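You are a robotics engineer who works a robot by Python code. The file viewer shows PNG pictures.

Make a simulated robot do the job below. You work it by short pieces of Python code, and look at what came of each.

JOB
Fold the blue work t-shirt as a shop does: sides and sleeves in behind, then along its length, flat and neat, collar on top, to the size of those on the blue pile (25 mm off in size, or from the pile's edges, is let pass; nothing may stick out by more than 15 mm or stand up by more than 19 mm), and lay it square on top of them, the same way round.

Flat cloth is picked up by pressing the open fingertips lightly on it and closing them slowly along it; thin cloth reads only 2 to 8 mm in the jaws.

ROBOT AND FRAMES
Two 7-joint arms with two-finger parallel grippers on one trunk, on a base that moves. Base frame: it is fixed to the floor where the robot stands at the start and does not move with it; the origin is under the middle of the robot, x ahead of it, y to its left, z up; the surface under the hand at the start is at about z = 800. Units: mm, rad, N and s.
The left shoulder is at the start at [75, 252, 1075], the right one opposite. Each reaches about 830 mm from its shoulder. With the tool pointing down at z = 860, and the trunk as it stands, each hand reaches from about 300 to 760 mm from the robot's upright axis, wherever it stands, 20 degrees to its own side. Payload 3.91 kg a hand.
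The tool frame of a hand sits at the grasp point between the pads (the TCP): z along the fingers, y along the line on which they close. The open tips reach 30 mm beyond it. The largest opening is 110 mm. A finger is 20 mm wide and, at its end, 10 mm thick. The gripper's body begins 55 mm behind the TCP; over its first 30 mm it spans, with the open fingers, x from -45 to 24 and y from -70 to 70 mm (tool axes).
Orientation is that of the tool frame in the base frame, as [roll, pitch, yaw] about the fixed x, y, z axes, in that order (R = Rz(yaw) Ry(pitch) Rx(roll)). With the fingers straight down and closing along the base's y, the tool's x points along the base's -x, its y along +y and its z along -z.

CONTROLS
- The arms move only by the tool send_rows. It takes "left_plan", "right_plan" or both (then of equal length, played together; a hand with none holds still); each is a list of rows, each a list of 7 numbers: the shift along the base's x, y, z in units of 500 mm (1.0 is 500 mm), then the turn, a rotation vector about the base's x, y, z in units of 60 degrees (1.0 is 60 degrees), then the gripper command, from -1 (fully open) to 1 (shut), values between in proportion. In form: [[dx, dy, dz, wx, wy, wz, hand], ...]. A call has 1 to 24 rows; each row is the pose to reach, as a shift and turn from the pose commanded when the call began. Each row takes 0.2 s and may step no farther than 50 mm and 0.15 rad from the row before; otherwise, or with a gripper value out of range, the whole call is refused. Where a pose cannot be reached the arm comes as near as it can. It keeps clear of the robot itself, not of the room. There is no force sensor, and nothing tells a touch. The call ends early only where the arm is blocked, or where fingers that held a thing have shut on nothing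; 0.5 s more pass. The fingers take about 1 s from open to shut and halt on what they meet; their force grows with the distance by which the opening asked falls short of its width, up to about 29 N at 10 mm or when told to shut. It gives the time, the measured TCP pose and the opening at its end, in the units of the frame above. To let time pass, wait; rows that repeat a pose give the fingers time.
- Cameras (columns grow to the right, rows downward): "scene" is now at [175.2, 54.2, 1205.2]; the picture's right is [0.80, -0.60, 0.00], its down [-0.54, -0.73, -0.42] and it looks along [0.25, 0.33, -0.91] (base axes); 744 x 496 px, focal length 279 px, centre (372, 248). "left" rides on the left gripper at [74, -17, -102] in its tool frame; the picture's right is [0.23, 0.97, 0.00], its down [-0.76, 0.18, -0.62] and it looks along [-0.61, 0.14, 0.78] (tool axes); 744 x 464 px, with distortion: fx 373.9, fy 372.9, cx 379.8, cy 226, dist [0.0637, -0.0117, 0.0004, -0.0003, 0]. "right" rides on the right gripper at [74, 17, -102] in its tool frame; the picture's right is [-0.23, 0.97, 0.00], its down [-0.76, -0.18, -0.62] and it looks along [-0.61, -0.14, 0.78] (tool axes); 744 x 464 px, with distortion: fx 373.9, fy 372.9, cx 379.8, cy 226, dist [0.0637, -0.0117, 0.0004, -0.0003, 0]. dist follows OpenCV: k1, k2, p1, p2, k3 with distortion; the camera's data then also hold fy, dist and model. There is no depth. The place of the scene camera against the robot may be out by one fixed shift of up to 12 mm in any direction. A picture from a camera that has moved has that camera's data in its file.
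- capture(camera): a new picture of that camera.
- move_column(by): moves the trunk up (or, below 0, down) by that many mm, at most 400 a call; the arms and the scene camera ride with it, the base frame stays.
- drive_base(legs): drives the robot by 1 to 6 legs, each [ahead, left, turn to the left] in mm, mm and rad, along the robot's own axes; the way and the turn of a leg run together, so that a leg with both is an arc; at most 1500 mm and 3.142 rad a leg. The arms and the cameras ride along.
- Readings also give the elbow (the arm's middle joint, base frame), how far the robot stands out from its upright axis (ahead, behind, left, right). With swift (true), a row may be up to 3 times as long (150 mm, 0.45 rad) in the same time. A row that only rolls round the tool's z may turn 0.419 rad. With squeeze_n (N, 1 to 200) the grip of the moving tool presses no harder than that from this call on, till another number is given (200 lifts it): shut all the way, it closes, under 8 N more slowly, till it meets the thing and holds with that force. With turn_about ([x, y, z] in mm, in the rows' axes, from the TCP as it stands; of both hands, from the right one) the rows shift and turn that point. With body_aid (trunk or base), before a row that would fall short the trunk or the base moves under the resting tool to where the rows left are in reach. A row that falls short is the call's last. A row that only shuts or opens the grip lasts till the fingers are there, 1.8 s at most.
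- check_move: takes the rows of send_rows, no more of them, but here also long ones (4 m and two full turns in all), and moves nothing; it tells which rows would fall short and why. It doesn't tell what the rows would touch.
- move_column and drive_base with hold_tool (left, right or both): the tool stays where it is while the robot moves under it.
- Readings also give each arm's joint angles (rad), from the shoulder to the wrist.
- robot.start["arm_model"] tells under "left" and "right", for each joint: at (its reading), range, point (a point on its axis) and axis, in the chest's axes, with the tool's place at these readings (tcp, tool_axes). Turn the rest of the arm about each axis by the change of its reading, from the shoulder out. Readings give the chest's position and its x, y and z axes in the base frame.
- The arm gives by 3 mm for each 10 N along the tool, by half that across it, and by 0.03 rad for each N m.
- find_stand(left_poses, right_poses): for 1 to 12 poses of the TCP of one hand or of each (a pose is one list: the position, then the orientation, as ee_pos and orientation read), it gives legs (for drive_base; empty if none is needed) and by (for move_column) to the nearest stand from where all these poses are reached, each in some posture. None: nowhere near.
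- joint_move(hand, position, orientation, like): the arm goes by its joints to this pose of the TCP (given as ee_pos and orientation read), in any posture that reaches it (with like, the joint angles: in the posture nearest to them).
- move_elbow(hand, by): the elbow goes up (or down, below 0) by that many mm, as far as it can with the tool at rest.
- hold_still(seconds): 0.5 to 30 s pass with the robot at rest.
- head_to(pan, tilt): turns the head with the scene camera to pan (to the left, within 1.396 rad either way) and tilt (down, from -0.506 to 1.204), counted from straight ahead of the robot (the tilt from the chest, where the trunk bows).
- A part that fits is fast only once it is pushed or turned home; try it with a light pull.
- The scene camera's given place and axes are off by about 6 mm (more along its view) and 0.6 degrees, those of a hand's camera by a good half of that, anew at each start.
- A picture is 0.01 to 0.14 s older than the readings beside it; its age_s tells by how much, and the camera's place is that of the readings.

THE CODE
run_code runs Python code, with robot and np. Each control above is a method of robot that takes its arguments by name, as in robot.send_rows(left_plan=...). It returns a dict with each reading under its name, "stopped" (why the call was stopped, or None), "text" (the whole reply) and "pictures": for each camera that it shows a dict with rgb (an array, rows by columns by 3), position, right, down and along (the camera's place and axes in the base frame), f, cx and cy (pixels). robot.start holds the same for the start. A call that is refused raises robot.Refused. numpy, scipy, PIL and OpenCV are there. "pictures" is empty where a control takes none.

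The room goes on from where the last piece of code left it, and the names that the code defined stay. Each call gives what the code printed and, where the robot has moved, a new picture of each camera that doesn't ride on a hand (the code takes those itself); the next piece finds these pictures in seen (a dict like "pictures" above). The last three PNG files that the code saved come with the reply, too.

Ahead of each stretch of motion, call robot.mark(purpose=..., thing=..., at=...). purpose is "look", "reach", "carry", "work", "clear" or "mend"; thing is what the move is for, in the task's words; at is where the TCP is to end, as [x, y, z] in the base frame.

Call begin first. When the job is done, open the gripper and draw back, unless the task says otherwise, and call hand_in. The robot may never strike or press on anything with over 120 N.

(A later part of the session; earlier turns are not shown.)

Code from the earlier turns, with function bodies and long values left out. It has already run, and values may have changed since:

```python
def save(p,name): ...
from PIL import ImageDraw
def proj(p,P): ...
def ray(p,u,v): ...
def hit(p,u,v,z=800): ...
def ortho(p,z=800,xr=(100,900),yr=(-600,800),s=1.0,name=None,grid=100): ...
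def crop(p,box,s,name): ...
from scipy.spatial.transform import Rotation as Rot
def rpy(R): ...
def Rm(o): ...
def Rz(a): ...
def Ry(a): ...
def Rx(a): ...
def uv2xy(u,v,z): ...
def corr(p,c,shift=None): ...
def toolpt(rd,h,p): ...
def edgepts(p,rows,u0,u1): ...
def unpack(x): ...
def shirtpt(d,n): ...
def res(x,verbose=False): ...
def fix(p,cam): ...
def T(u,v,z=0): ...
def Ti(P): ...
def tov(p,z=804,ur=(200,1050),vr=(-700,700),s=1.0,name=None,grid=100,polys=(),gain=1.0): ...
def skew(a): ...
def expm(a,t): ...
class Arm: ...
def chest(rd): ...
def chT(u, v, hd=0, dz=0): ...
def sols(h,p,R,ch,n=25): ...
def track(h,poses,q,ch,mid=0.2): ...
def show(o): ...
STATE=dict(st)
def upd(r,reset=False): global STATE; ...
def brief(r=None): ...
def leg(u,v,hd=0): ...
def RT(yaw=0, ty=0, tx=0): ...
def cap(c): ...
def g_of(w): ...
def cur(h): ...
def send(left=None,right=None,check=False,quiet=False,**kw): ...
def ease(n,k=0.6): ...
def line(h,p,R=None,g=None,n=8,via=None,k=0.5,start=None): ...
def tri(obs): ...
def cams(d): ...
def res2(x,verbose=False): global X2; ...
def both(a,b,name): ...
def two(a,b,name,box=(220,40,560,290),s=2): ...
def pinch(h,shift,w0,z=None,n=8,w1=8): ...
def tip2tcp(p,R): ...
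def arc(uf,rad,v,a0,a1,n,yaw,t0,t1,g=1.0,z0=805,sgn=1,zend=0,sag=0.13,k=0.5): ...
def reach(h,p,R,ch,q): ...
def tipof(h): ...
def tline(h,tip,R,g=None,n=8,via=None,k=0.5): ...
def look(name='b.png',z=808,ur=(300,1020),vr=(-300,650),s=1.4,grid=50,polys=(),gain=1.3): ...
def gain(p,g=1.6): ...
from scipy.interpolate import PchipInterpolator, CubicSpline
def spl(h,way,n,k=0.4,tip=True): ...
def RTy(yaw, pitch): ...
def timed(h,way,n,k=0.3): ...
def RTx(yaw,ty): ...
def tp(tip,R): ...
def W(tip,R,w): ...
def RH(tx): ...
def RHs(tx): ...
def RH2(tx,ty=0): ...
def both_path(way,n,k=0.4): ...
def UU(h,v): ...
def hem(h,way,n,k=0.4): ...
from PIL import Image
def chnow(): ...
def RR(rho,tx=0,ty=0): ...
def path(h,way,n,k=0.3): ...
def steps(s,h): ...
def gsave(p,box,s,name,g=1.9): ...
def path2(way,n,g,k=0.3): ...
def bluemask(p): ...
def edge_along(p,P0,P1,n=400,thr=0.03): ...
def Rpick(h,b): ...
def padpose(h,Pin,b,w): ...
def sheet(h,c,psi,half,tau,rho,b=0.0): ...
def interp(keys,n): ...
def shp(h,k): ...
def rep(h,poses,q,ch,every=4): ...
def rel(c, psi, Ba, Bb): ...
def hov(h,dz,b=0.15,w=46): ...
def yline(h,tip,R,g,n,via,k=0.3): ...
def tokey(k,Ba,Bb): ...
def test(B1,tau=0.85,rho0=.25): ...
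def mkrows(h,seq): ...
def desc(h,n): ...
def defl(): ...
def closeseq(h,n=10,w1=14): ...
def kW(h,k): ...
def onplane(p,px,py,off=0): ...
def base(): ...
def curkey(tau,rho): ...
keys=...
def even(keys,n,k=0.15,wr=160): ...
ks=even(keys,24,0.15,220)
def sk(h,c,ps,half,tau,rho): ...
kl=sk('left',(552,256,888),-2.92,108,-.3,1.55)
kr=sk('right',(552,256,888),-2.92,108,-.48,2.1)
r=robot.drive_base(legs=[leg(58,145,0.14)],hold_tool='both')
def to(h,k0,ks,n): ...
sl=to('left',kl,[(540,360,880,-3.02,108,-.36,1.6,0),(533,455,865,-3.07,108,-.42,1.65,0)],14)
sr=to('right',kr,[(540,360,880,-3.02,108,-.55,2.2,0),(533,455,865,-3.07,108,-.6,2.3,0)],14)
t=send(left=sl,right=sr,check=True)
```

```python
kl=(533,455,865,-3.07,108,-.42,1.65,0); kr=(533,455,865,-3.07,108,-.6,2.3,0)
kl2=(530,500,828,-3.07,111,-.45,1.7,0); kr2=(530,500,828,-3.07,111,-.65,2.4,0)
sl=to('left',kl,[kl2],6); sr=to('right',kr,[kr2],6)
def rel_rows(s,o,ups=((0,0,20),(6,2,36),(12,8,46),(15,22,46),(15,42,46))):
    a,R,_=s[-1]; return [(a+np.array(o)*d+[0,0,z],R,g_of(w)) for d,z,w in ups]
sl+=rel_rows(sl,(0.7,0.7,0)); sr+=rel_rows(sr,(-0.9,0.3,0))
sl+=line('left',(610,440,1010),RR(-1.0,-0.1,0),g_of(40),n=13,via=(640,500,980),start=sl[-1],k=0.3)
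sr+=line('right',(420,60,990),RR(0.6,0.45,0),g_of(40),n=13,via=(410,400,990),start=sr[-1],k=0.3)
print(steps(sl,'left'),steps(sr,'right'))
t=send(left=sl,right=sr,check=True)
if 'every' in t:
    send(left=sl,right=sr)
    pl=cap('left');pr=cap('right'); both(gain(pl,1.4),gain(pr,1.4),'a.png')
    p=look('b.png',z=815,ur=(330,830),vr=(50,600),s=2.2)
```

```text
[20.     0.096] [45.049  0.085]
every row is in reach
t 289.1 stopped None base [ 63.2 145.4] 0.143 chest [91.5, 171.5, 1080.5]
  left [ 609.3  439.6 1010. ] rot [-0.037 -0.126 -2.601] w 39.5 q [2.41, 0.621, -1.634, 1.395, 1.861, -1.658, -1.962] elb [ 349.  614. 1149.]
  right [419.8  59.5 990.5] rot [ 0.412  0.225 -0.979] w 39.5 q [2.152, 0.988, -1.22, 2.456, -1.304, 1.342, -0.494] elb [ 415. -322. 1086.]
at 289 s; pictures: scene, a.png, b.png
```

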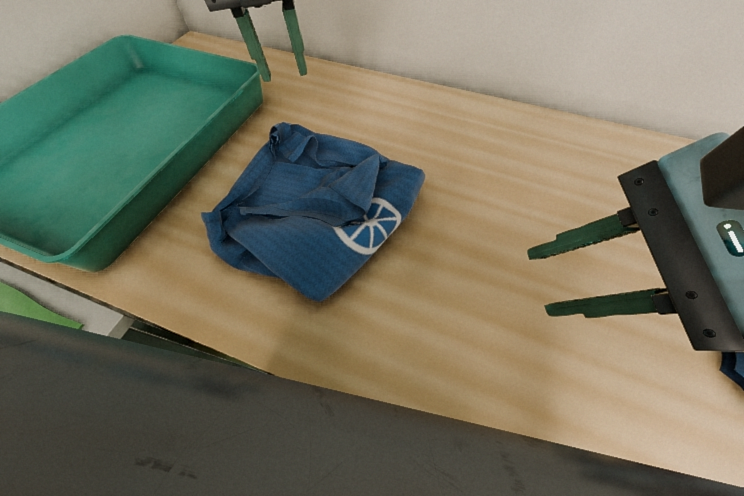

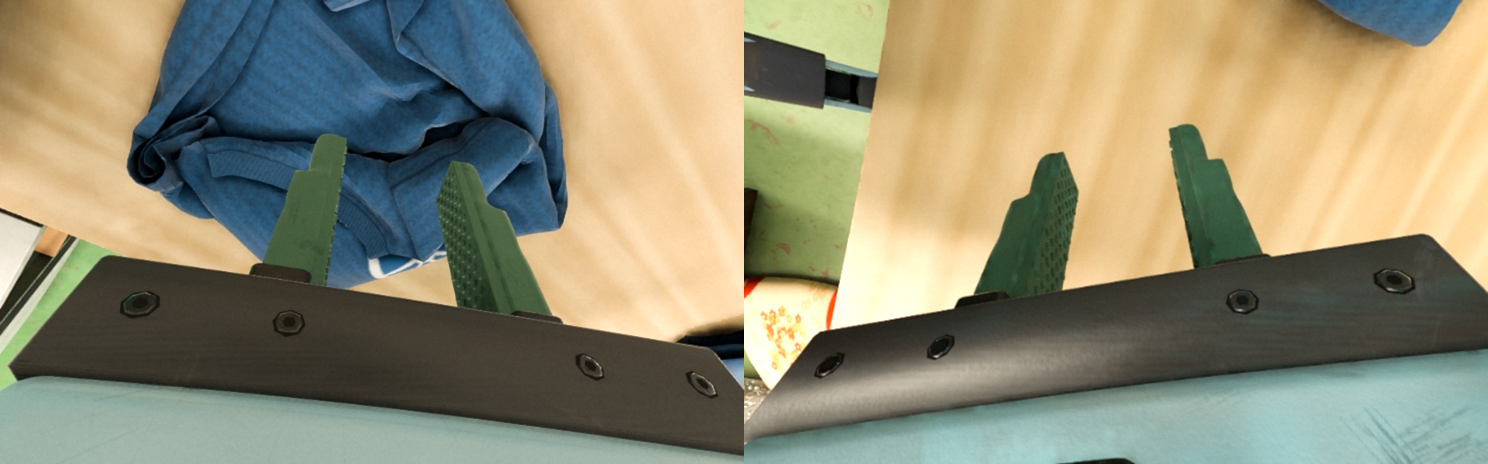

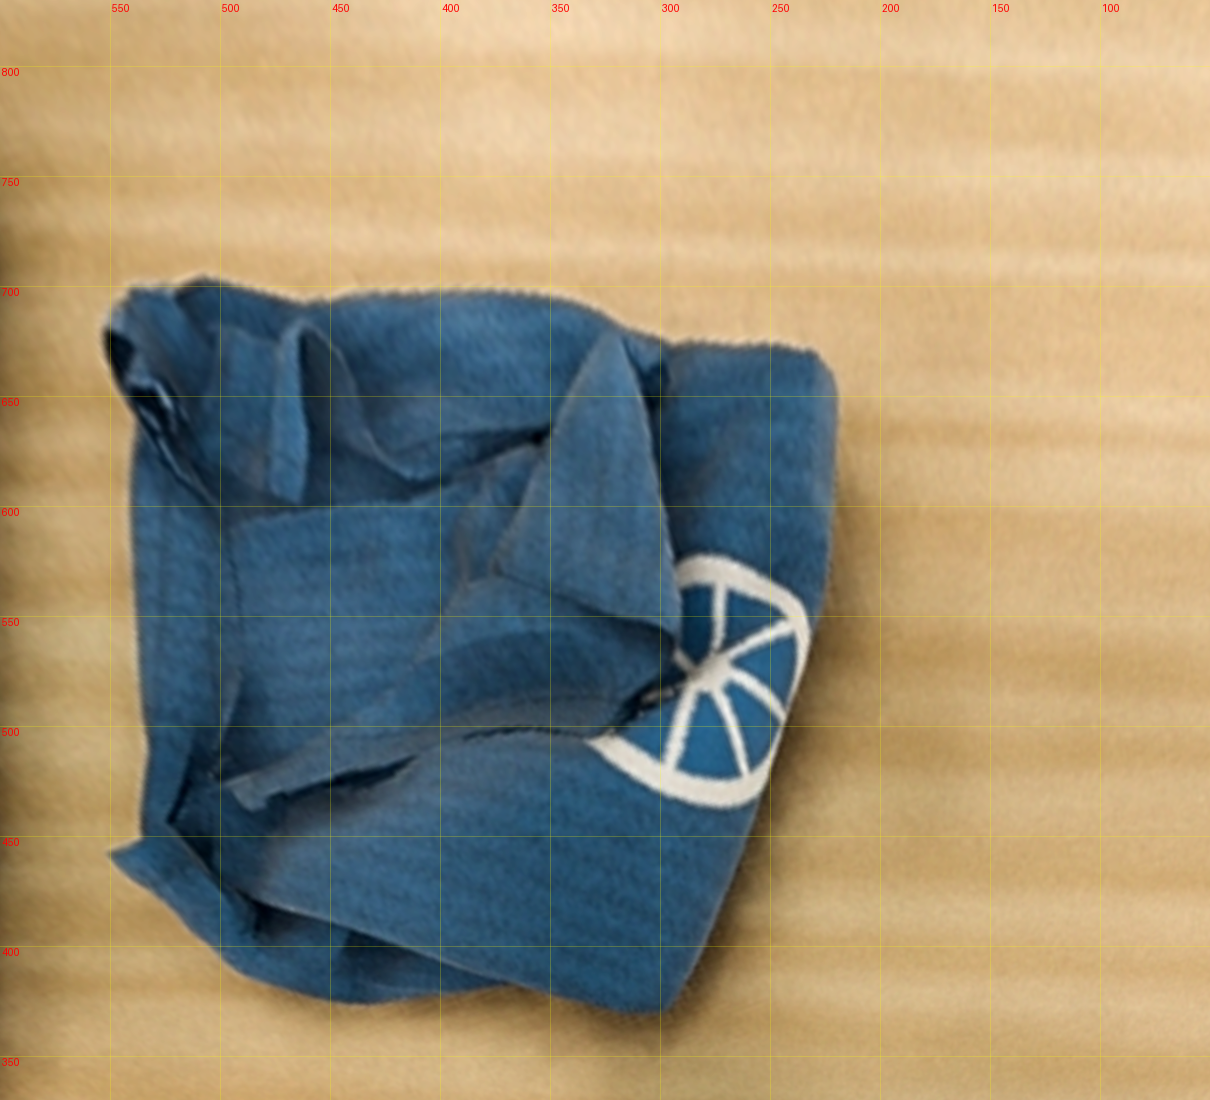

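```python
S2=p; PL2=fix(pl,'left')
def gs2(p,box,s,name,gam=0.7,k=1.25):
    a=np.clip(255*(p['rgb']/255.)**gam*k,0,255).astype(np.uint8); I=Image.fromarray(a).crop(box); I=I.resize((int(I.width*s),int(I.height*s)),Image.BICUBIC)
    D=ImageDraw.Draw(I,'RGBA'); st=20 if s>3.5 else 50
    for x in range(int(np.ceil(box[0]/st))*st,box[2],st): D.line([((x-box[0])*s,0),((x-box[0])*s,8)],fill=(255,0,0,255)); D.text(((x-box[0])*s+2,8),str(x),fill=(255,0,0,255))
    for y in range(int(np.ceil(box[1]/st))*st,box[3],st): D.line([(0,(y-box[1])*s),(8,(y-box[1])*s)],fill=(255,0,0,255)); D.text((10,(y-box[1])*s-4),str(y),fill=(255,0,0,255))
    I.save(name)
def avg(cam,n=4):
    ps=[cap(cam) for _ in range(n)]; q=dict(ps[0]); q['rgb']=np.mean([x['rgb'] for x in ps],0).astype(np.uint8); return fix(q,cam)
S2=avg('scene');PL2=avg('left')
gs2(S2,(190,110,440,310),5.5,'b.png'); gs2(PL2,(110,0,590,300),3,'a.png')
```

```text
at 289 s; pictures: b.png, a.png
```

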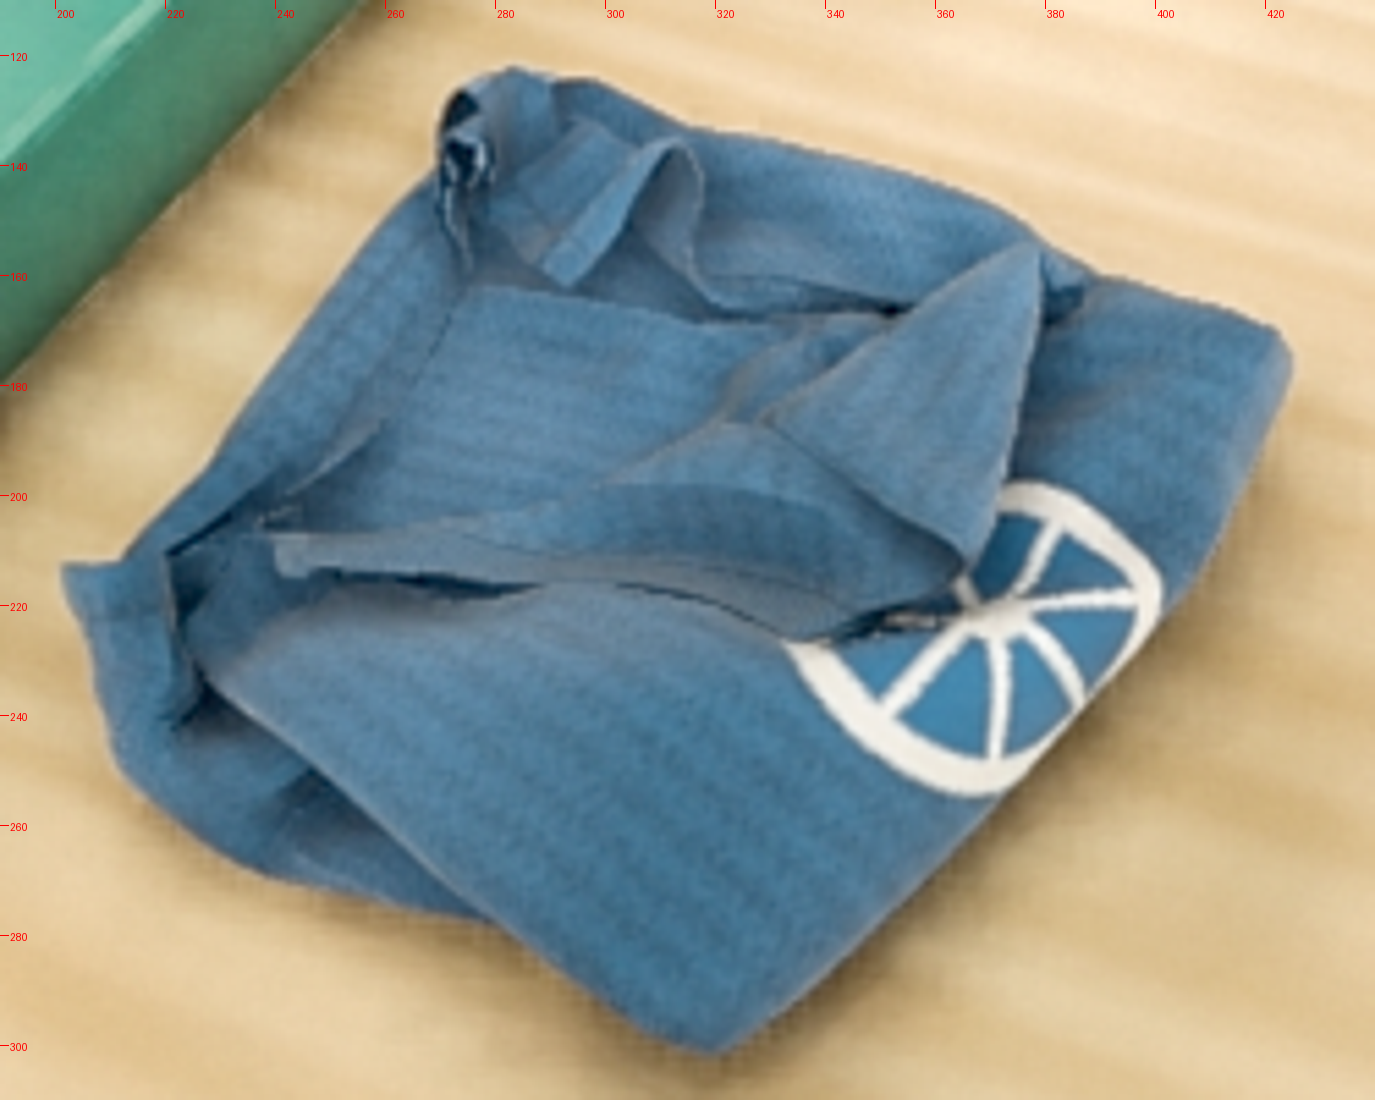

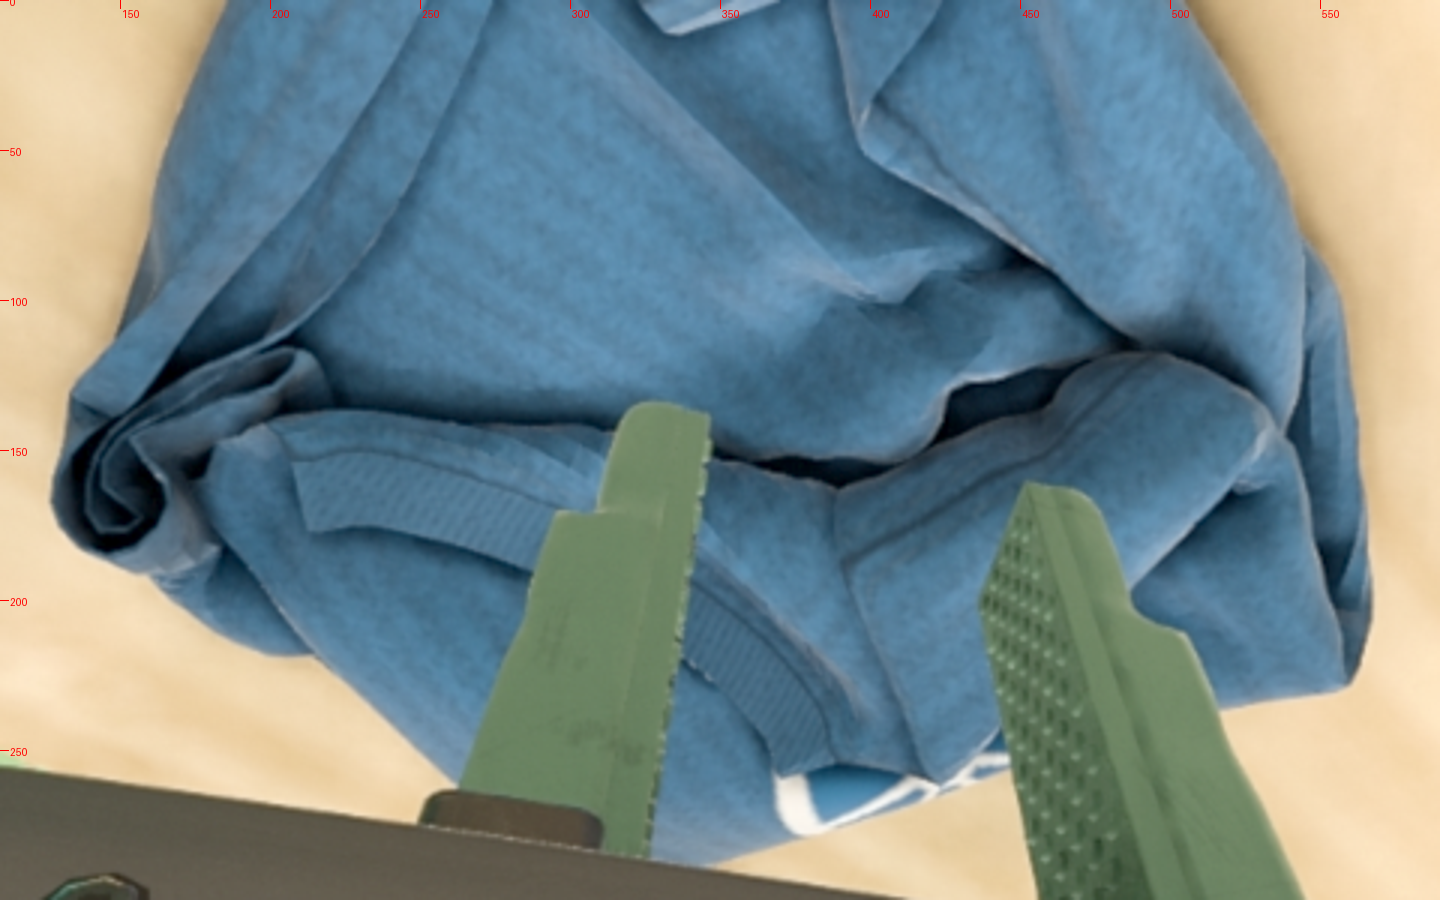

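```python
pts={'far corner':((365.5,213),(422,261)),'far collar tip':((336,227),(369,259)),'near collar tip':((241,214.5),(213,176)),'near collar base':((240,207),(207,153)),
'shoulder point':((329,186),(392,188)),'flap peak':((377,155),(534,143)),'logo edge':((333,228),(369,262)),'near hem tip':((201,212),(134,132)),'flap hem corner':((292,162),(335,11)),'near edge start':((224,229),(180,162)),'near flap tube':((258,187),(212,116))}
for k,(a,b) in pts.items(): print(k,tri([(S2,*a),(PL2,*b)]))
tov(PL2,z=840,ur=(380,700),vr=(240,560),s=3.6,grid=20,name='a.png',gain=1.7)
tov(S2,z=840,ur=(380,700),vr=(240,560),s=3.6,grid=20,name='b.png',gain=1.7)
```

```text
far corner (array([504.3, 278.2, 864.1]), [array([ 0.4, -0.2]), array([-0.7, -0.1])])
far collar tip (array([469.3, 312.2, 857. ]), [array([-0.5,  0.2]), array([0.8, 0. ])])
near collar tip (array([448.5, 464.9, 840.9]), [array([0.2, 0. ]), array([-0.3,  0. ])])
near collar base (array([462.5, 477.9, 837.2]), [array([0.1, 0. ]), array([-0.1,  0. ])])
shoulder point (array([541.4, 355. , 853.6]), [array([ 0.6, -0.2]), array([-1.2, -0.1])])
flap peak (array([640.9, 305.6, 853. ]), [array([ 2.1, -1.6]), array([-6.2, -1. ])])
logo edge (array([466.5, 313. , 859.2]), [array([ 1. , -0.3]), array([-1.6, -0.1])])
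near hem tip (array([436. , 528. , 832.2]), [array([4. , 0.4]), array([-8.6,  0.8])])
flap hem corner (array([601.9, 465. , 814.1]), [array([ 0.5, -0.1]), array([-1.3, -0.1])])
near edge start (array([425.6, 489.4, 819.4]), [array([1.2, 0. ]), array([-2.3,  0.2])])
near flap tube (array([503.1, 481.4, 841. ]), [array([-6.8, -0.3]), array([16.1,  0.2])])
at 289 s; pictures: a.png, b.png
```

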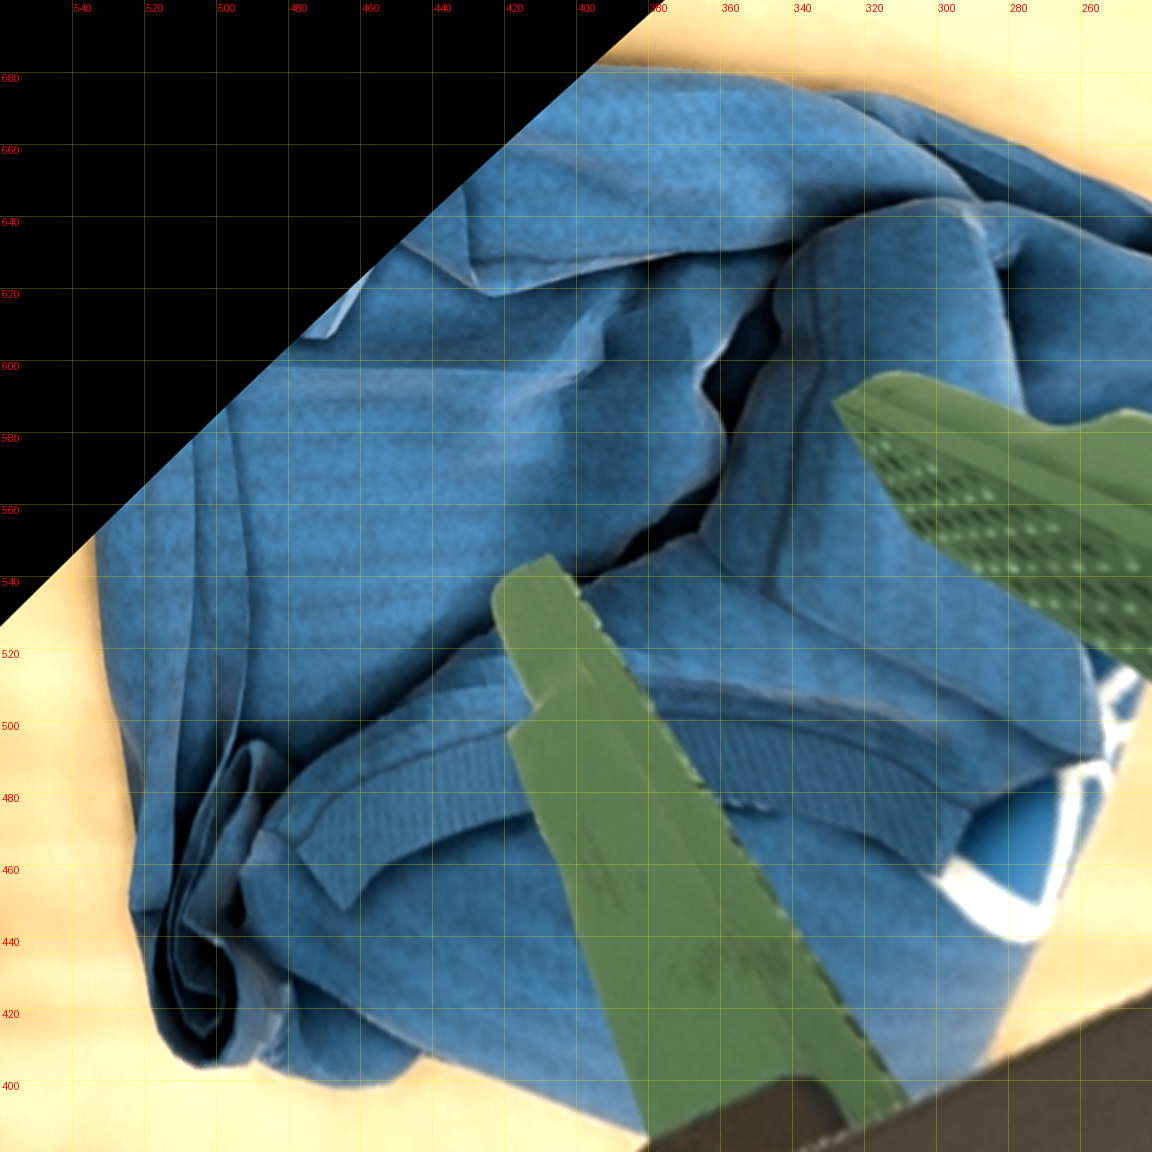

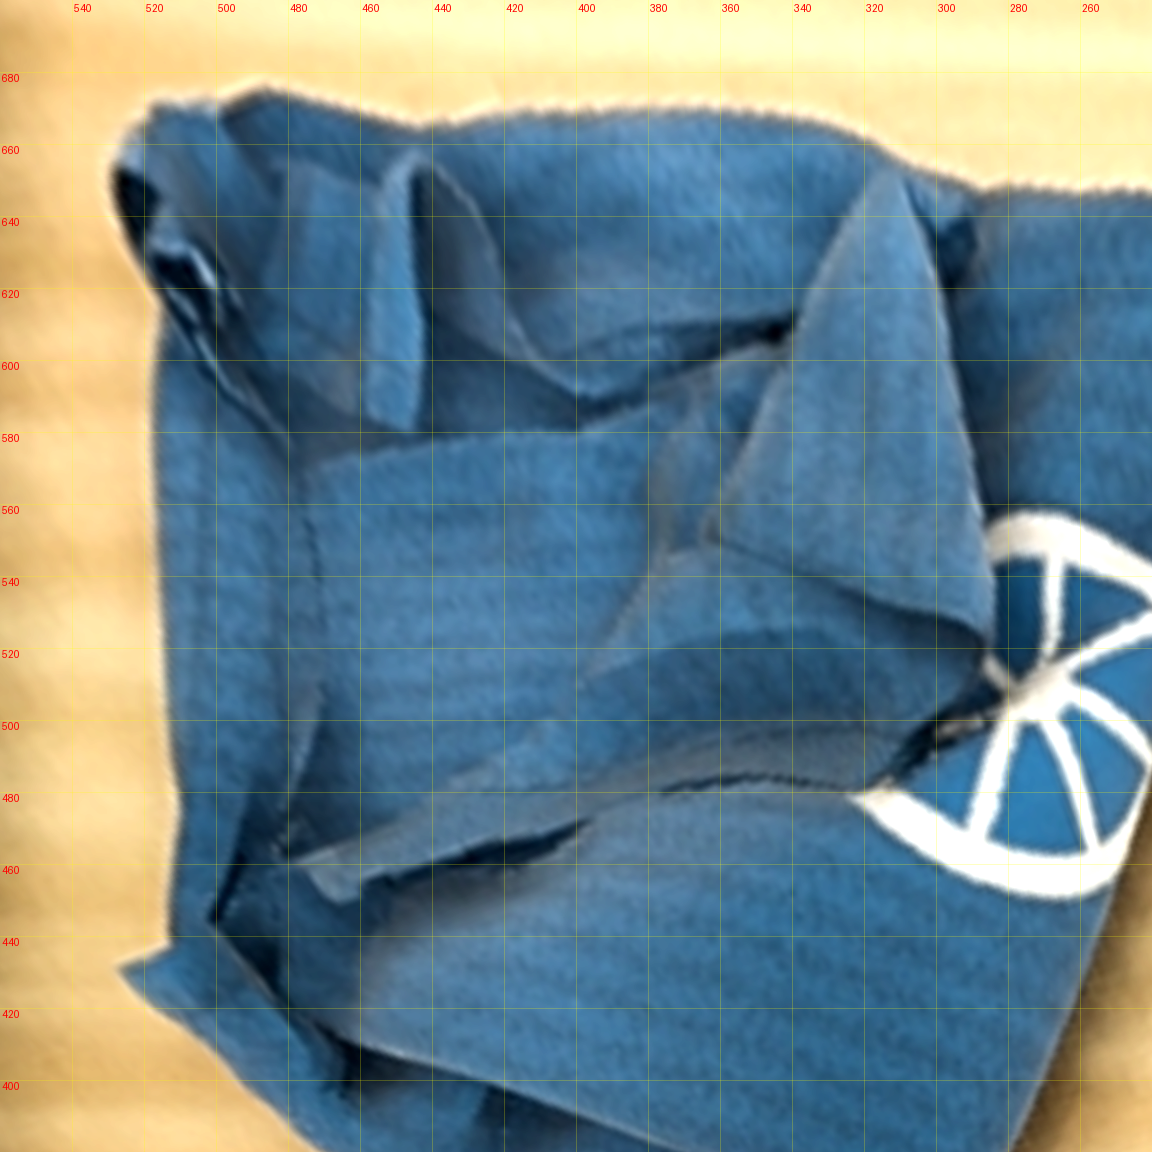

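```python
def Rside(o,b,flip=False):
    """tool for an edge whose outward direction is o: closes along o, fingers lean inward by b; tool +y points outward (flip: inward)"""
    o=np.array([o[0],o[1],0.]);o/=np.linalg.norm(o); y=-o if flip else o
    return Rot.from_rotvec(np.cross([0,0,1.],o)*b).as_matrix()@RT(np.arctan2(y[1],y[0])-np.pi/2)
oN=np.array([-0.83,0.55,0]); oF=np.array([-0.29,-0.96,0])
N=np.array([428,472,822.]); F=np.array([517,285,860.])
RN=Rside(oN,0.3); RF=Rside(oF,0.85,True)
robot.mark(purpose='mend',thing='both shoulders of the slumped blue t-shirt',at=list(T(*N)+[0,0,30]))
r=robot.drive_base(legs=[leg(62,-40,0.43)]); upd(r,True); brief(); print(r['stopped'])
def yawline(h,tip,R,g,n,sign,via=None,k=0.15):
    """like tline, but goes round the stated way about the vertical"""
    p0,R0,g0=cur(h); t0=tipof(h)
    def split(R):
        z=R[:,2]; ax=np.cross([0,0,-1.],z); s=np.linalg.norm(ax); tv=ax/s*np.arcsin(min(1,s)) if s>1e-6 else np.zeros(3)
        M=Rot.from_rotvec(-tv).as_matrix()@R; return tv,np.arctan2(M[1,1],M[0,1])-np.pi/2
    (a0,y0),(a1,y1)=split(R0),split(R); d=(y1-y0+np.pi)%(2*np.pi)-np.pi
    if sign*d<0: d+=sign*2*np.pi
    out=[]; tip=np.array(tip,float)
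    for s in ease(n,k):
        q=t0+(tip-t0)*s if via is None else (1-s)**2*t0+2*s*(1-s)*np.array(via,float)+s*s*tip
        Rr=Rot.from_rotvec(a0+(a1-a0)*s).as_matrix()@RT(y0+d*s); out.append((tip2tcp(q,Rr),Rr,g0+(g-g0)*s))
    return out
sl=yawline('left',N+oN*5+[0,0,62],RN,g_of(36),24,+1,via=(430,470,960),k=0.08)
sr=yawline('right',F+oF*50+[0,0,35],RF,g_of(32),24,0,via=(470,150,950),k=0.5)
print(steps(sl,'left'),steps(sr,'right'))
t=send(left=sl,right=sr,check=True)
if 'every' in t and not r['stopped'] and steps(sl,'left')[1]<0.15:
    send(left=sl,right=sr)
    PL3=avg('left',2);PR3=avg('right',2)
    gs2(PL3,(150,0,600,300),3,'a.png'); gs2(PR3,(150,0,600,300),3,'c.png')
```

```text
t 291.4 stopped None base [ 62.1 -40.7] 0.431 chest [114.8, 5.4, 1080.5]
  left [ 504.2  398.2 1009.7] rot [-0.019 -0.121 -2.317] w 39.5 q [2.41, 0.621, -1.634, 1.393, 1.861, -1.66, -1.963] elb [ 204.  491. 1149.]
  right [428.8 -19.8 990.2] rot [ 0.366  0.276 -0.701] w 39.5 q [2.152, 0.984, -1.222, 2.454, -1.304, 1.344, -0.49] elb [ 533. -387. 1086.]
None
[8.437 0.144] [14.001  0.039]
every row is in reach
t 296.6 stopped None base [ 62.1 -41.1] 0.431 chest [115.3, 4.1, 1081.3]
  left [416.8 478.6 913.1] rot [-0.275 -0.146  0.982] w 36.8 q [2.416, 1.089, -1.88, 1.772, 1.803, -1.218, 1.192] elb [  64.  549. 1114.]
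  right [496.2 214.9 914.5] rot [ 0.844 -0.121 -0.273] w 33.6 q [1.962, 0.436, -1.497, 2.042, -2.332, 1.042, -0.668] elb [ 564. -210. 1022.]
at 297 s; pictures: scene, a.png, c.png
```

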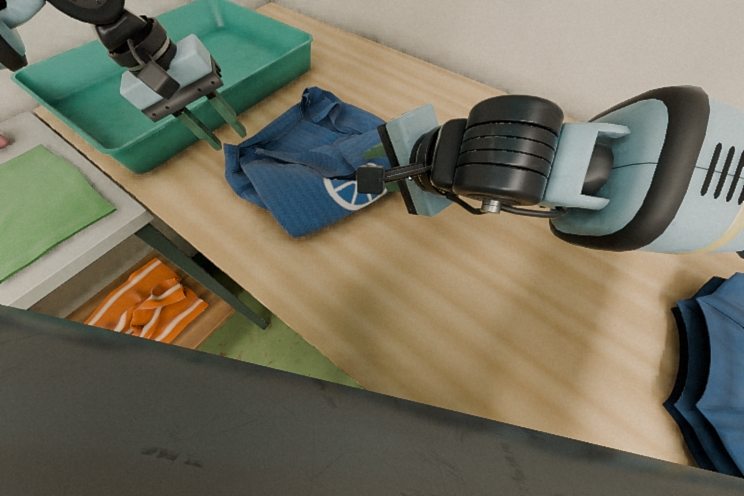

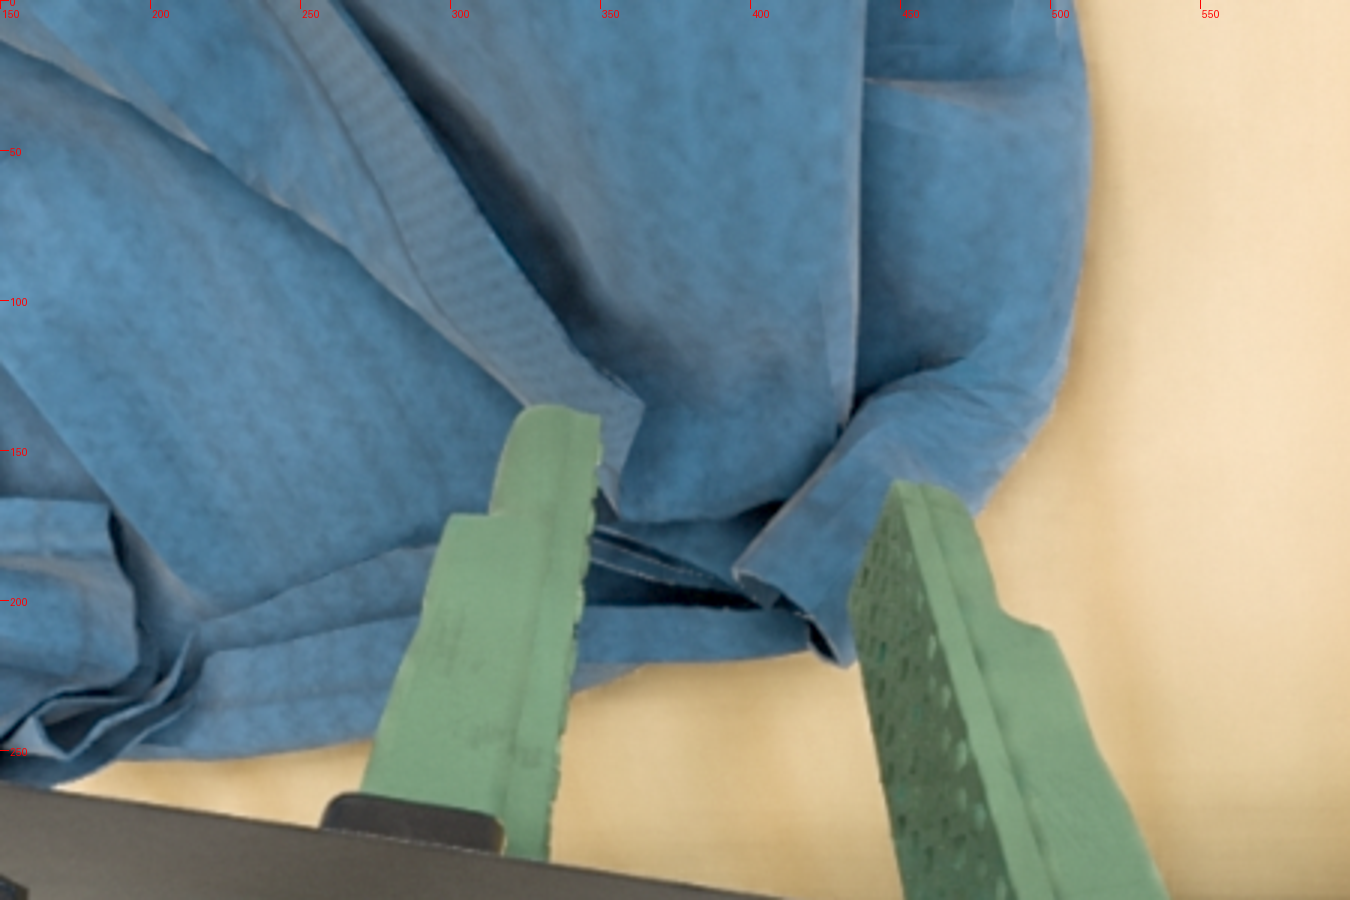

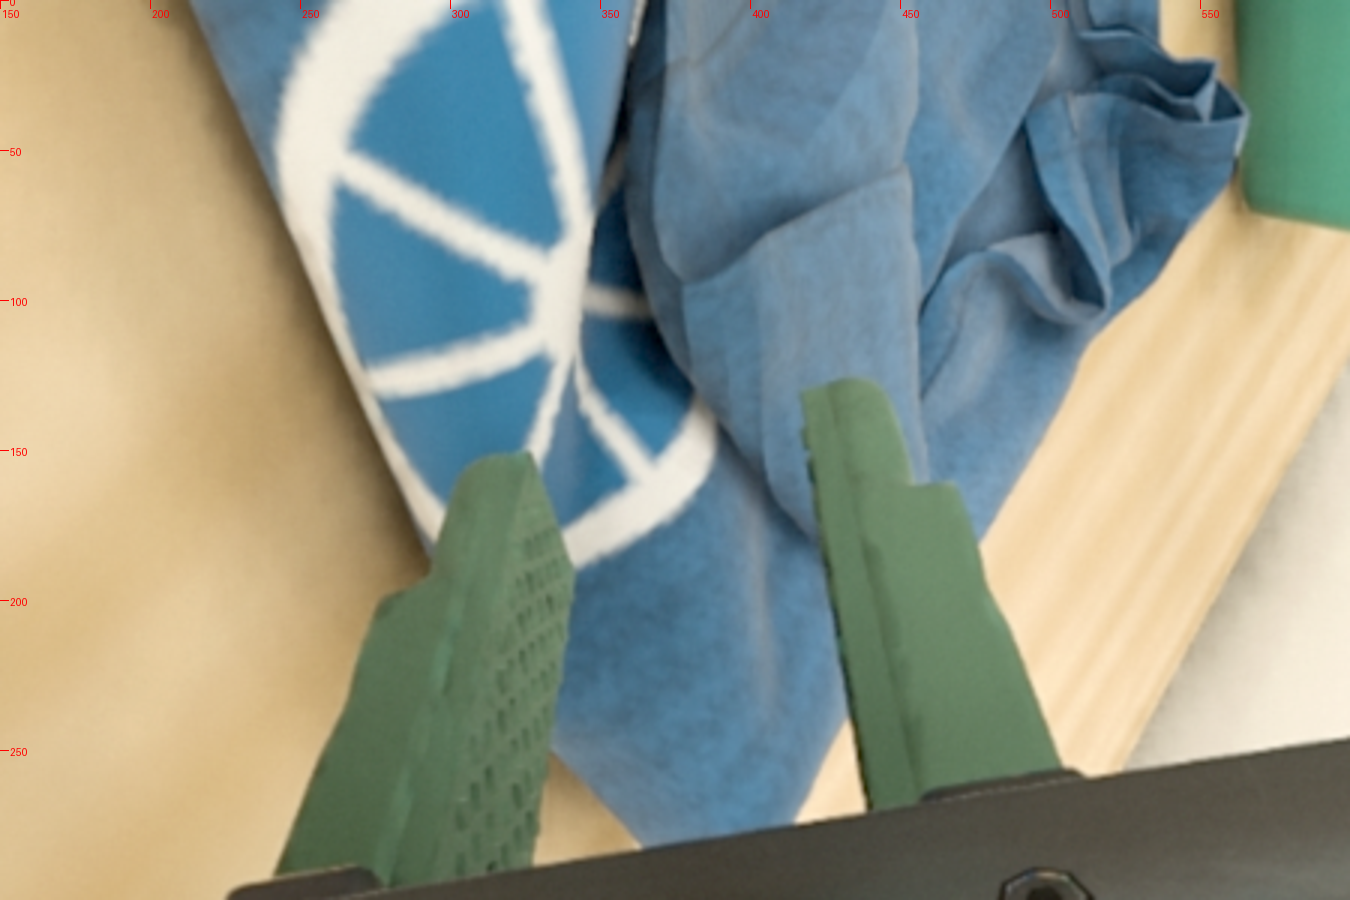

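```python
print('corner',tri([(S2,365.5,213),(PL2,422,261),(PR3,378,95)]))
print('hub',tri([(S2,371,222),(PR3,336,100)]))
print('spoke ends',tri([(S2,381.5,205),(PR3,366,157)]),tri([(S2,396,218.5),(PR3,328,152)]),tri([(S2,386,238),(PR3,276,128)]),tri([(S2,371,248),(PR3,264,54)]))
print('rim at flap',tri([(S2,372,200),(PR3,384,135)]),'shoulder pt',tri([(S2,329,186),(PL2,392,188),(PR3,452,56)]),'collar base',tri([(PL2,388,254),(PR3,368,20)]))
print('near tip',tri([(S2,241,214.5),(PL2,213,176),(PL3,364,133)]))
print('junction',tri([(S2,227,235),(PL3,435,137)]),'crease',tri([(S2,248,250),(PL3,437,26)]),'hem pt',tri([(S2,220,211),(PL3,394,190)]),tri([(S2,201,212.5),(PL3,432,221)]))
print([Ti(x['position']).round(0) for x in(PL3,PR3)])
tov(PL3,z=822,ur=(380,480),vr=(420,530),s=9,grid=10,name='a.png',gain=1.8)
tov(PL2,z=822,ur=(380,480),vr=(420,530),s=9,grid=10,name='b.png',gain=1.8)
tov(S2,z=822,ur=(380,480),vr=(420,530),s=9,grid=10,name='c.png',gain=2.2)
```

```text
corner (array([504.9, 278.2, 864.4]), [array([ 0.6, -0.6]), array([-0.3, -0.1]), array([-1. , -1.9])])
hub (array([504.7, 270.2, 843. ]), [array([-0.1,  0.4]), array([1.1, 0.9])])
spoke ends (array([539.8, 265.5, 846.1]), [array([-0. ,  0.1]), array([0.1, 0.3])]) (array([493.9, 230.8, 882.9]), [array([-0.5,  1.6]), array([4.7, 4.1])]) (array([500. , 242.9, 822.4]), [array([ 0. , -0.7]), array([-2. , -0.9])]) (array([469. , 256.8, 831.9]), [array([-0. , -0.4]), array([-1.5, -0.5])])
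rim at flap (array([540.4, 282.4, 848.3]), [array([-0.4,  0.9]), array([1.8, 2.2])]) shoulder pt (array([541.2, 354.4, 852.2]), [array([1. , 0.6]), array([-1.1, -0.6]), array([ 2.2, -0.2])]) collar base (array([483.4, 300.9, 853.6]), [array([ 0.1, -0. ]), array([ 0. , -0.2])])
near tip (array([448.5, 465.7, 840.9]), [array([-0.2, -0.1]), array([-1.2, -0.5]), array([-0.9, -2.3])])
junction (array([421.3, 487. , 810.5]), [array([ 0.4, -0.4]), array([ 1.5, -0.1])]) crease (array([405.2, 433.9, 820. ]), [array([ 0.1, -0.1]), array([ 0.5, -0. ])]) hem pt (array([444.1, 501.9, 838.4]), [array([ 0.1, -0.1]), array([ 0.5, -0.1])]) (array([426.5, 519.8, 846.8]), [array([-0.3,  0.3]), array([-1.1,  0. ])])
[array([ 368.,  424., 1014.]), array([411., 176., 994.])]
at 297 s; pictures: a.png, b.png, c.png
```

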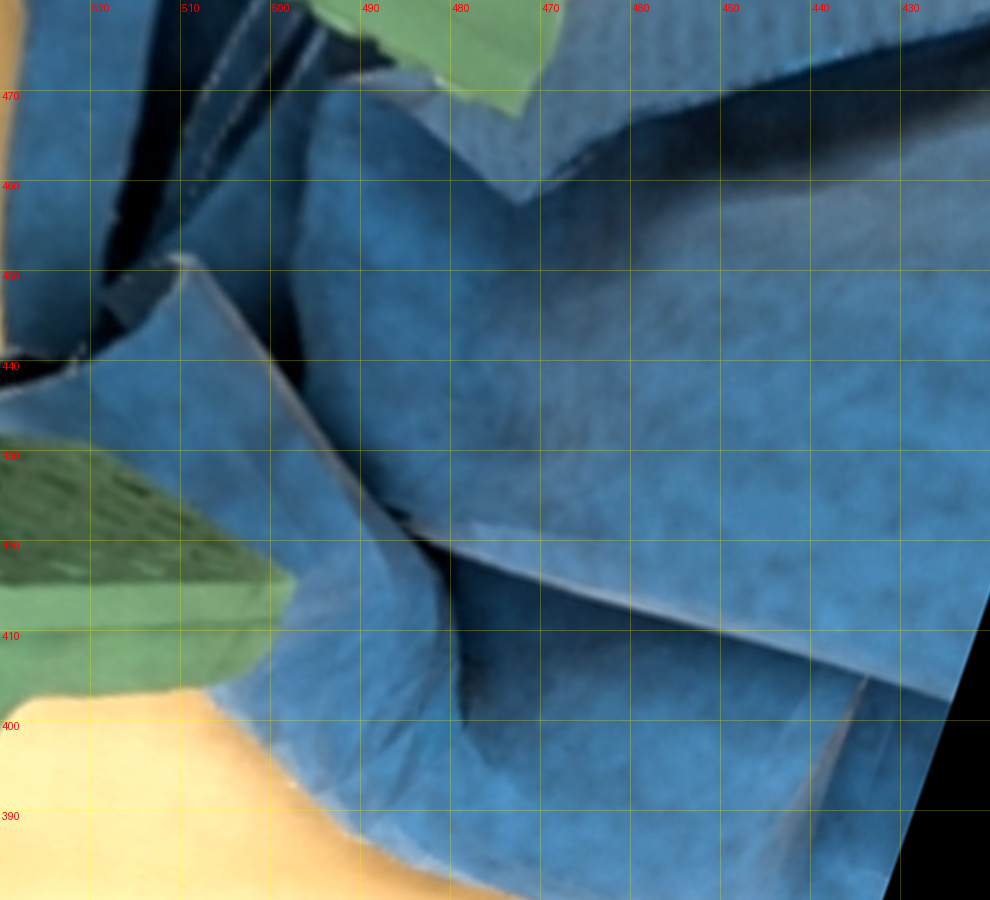

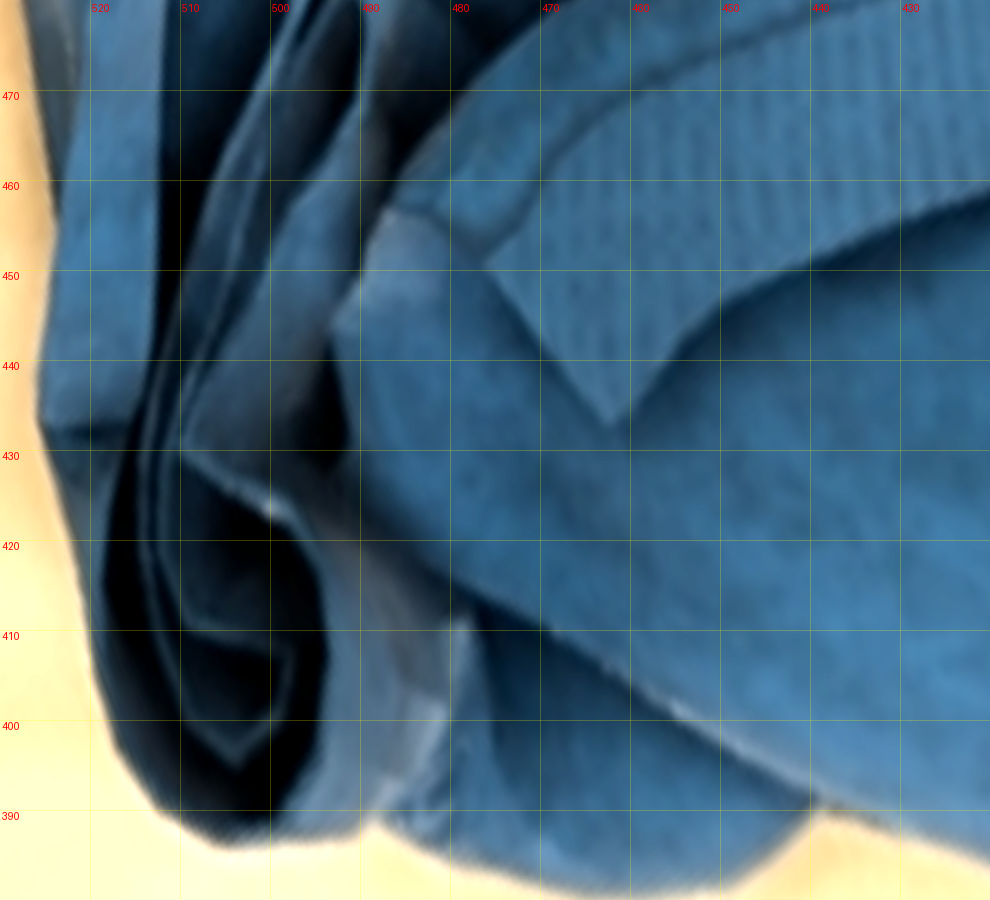

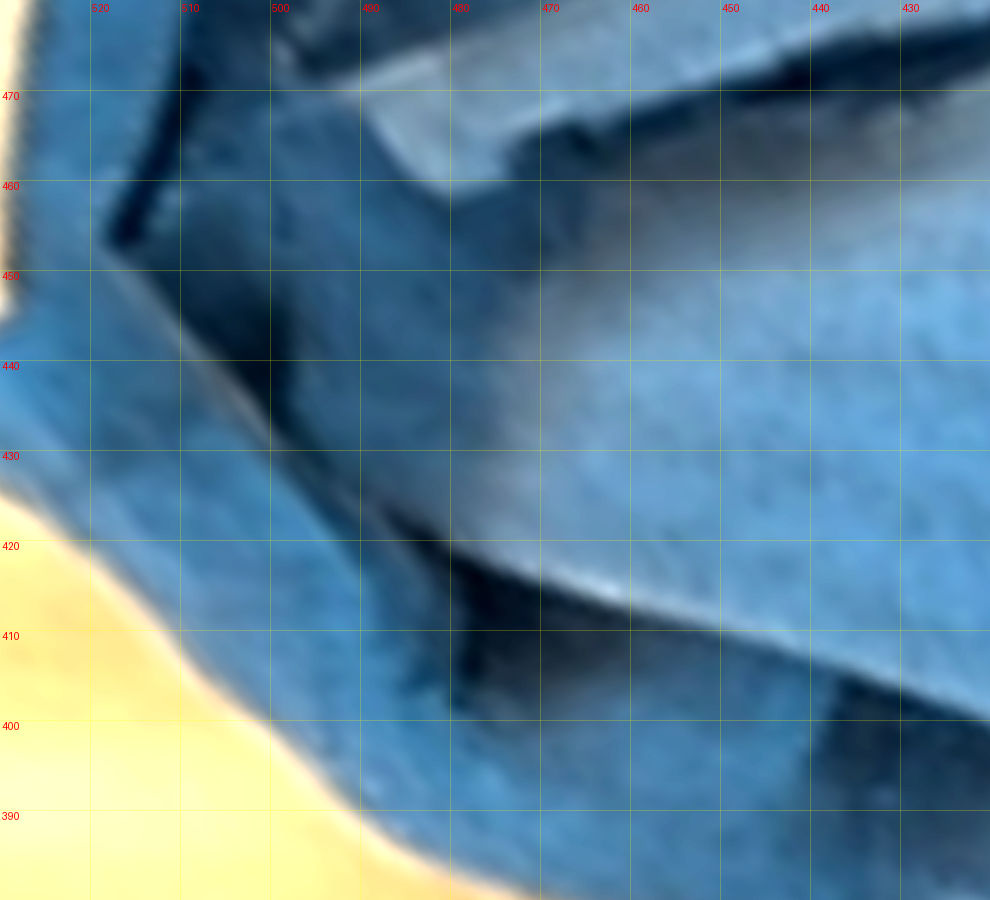

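```python
oN=np.array([-0.94,0.33,0]); RN=Rside(oN,0.52); N=np.array([428,459.5,824.5])
RF=Rside(oF,1.02,True); F=np.array([518,298,859.5])
sl=spl('left',[(N-RN[:,2]*32,RN,g_of(32)),(N,RN,g_of(32))],11,k=0.6)
sr=spl('right',[((508,266,866),RF,g_of(36)),((512,279,860.5),RF,g_of(36)),(F,RF,g_of(36))],11,k=0.6)
t=send(left=sl,right=sr,check=True)
if 'every' in t:
    send(left=sl,right=sr)
    pl=cap('left');pr=cap('right'); two(gain(pl,1.6),gain(pr,1.6),'a.png',box=(220,20,580,290))
```

```text
every row is in reach
t 299.5 stopped None base [ 62.1 -41.1] 0.431 chest [115.0, 4.0, 1080.7]
  left [413.5 463.3 851.1] rot [-0.455 -0.323  1.204] w 32.5 q [2.295, 1.208, -1.946, 1.946, 1.574, -0.826, 1.52] elb [  29.  554. 1084.]
  right [510.7 272.7 875.4] rot [ 1.008 -0.15  -0.265] w 36.4 q [1.824, 0.328, -1.524, 1.852, -2.623, 0.86, -0.621] elb [ 550. -178.  975.]
at 300 s; pictures: scene, a.png
```

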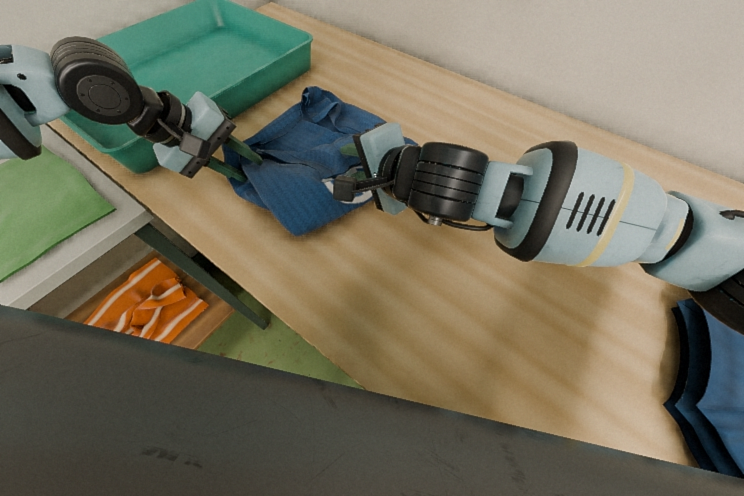

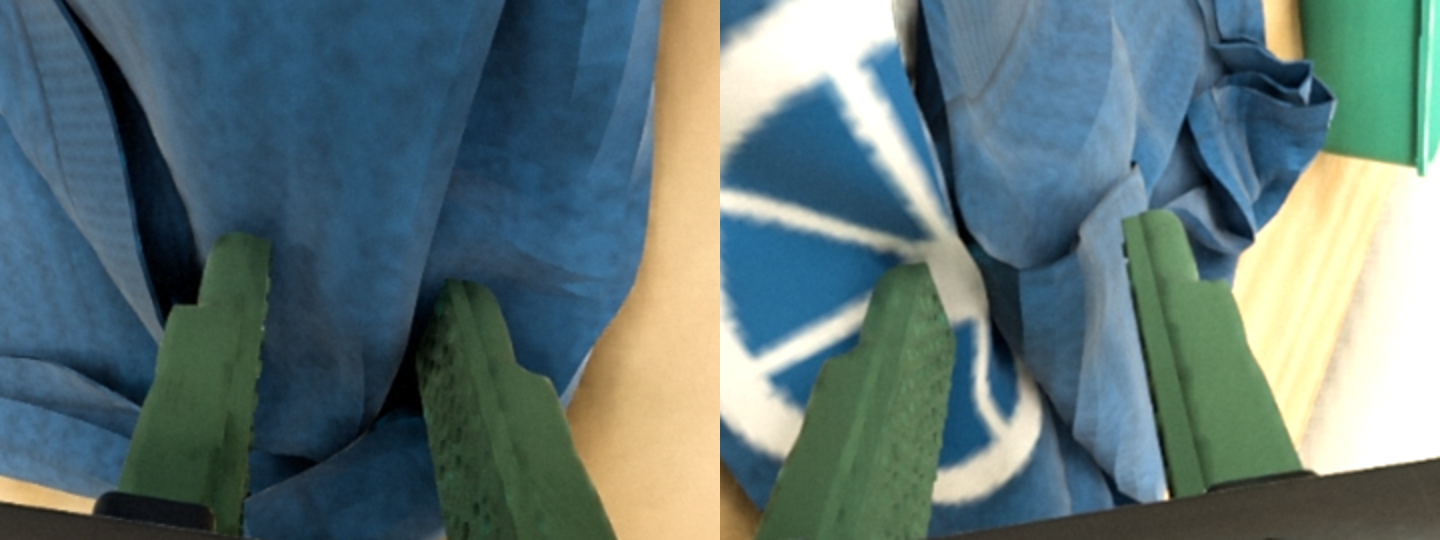

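```python
PR4=avg('right',2); PL4=avg('left',2)
for k,P in{'corner':(504.9,278.2,864.4),'hub':(504.7,270.2,843),'collar base':(483.4,300.9,853.6),'shoulder pt':(541.2,354.4,852.2),'rim':(540.4,282.4,848.3),'spoke':(469,256.8,831.9)}.items(): print(k,proj(PR4,T(*P)).round(0))
for x in(10,0,-10):
    print(x,[proj(PR4,toolpt(STATE,'right',(x,y,z))).round(0) for y,z in[(-18,30),(18,30),(0,30),(0,20),(0,10)]])
gs2(PR4,(260,20,500,280),5,'a.png'); gs2(PL4,(280,40,520,290),5,'b.png')
S4=avg('scene'); gs2(S4,(200,100,400,250),6,'c.png')
```

```text
corner [345. 184.]
hub [287. 194.]
collar base [322.  86.]
shoulder pt [427. 110.]
rim [356. 224.]
spoke [164. 148.]
10 [array([320., 154.]), array([413., 133.]), array([366., 144.]), array([365., 157.]), array([364., 171.])]
0 [array([328., 176.]), array([418., 157.]), array([372., 167.]), array([372., 180.]), array([371., 196.])]
-10 [array([335., 196.]), array([422., 179.]), array([378., 188.]), array([378., 202.]), array([378., 218.])]
at 300 s; pictures: a.png, b.png, c.png
```

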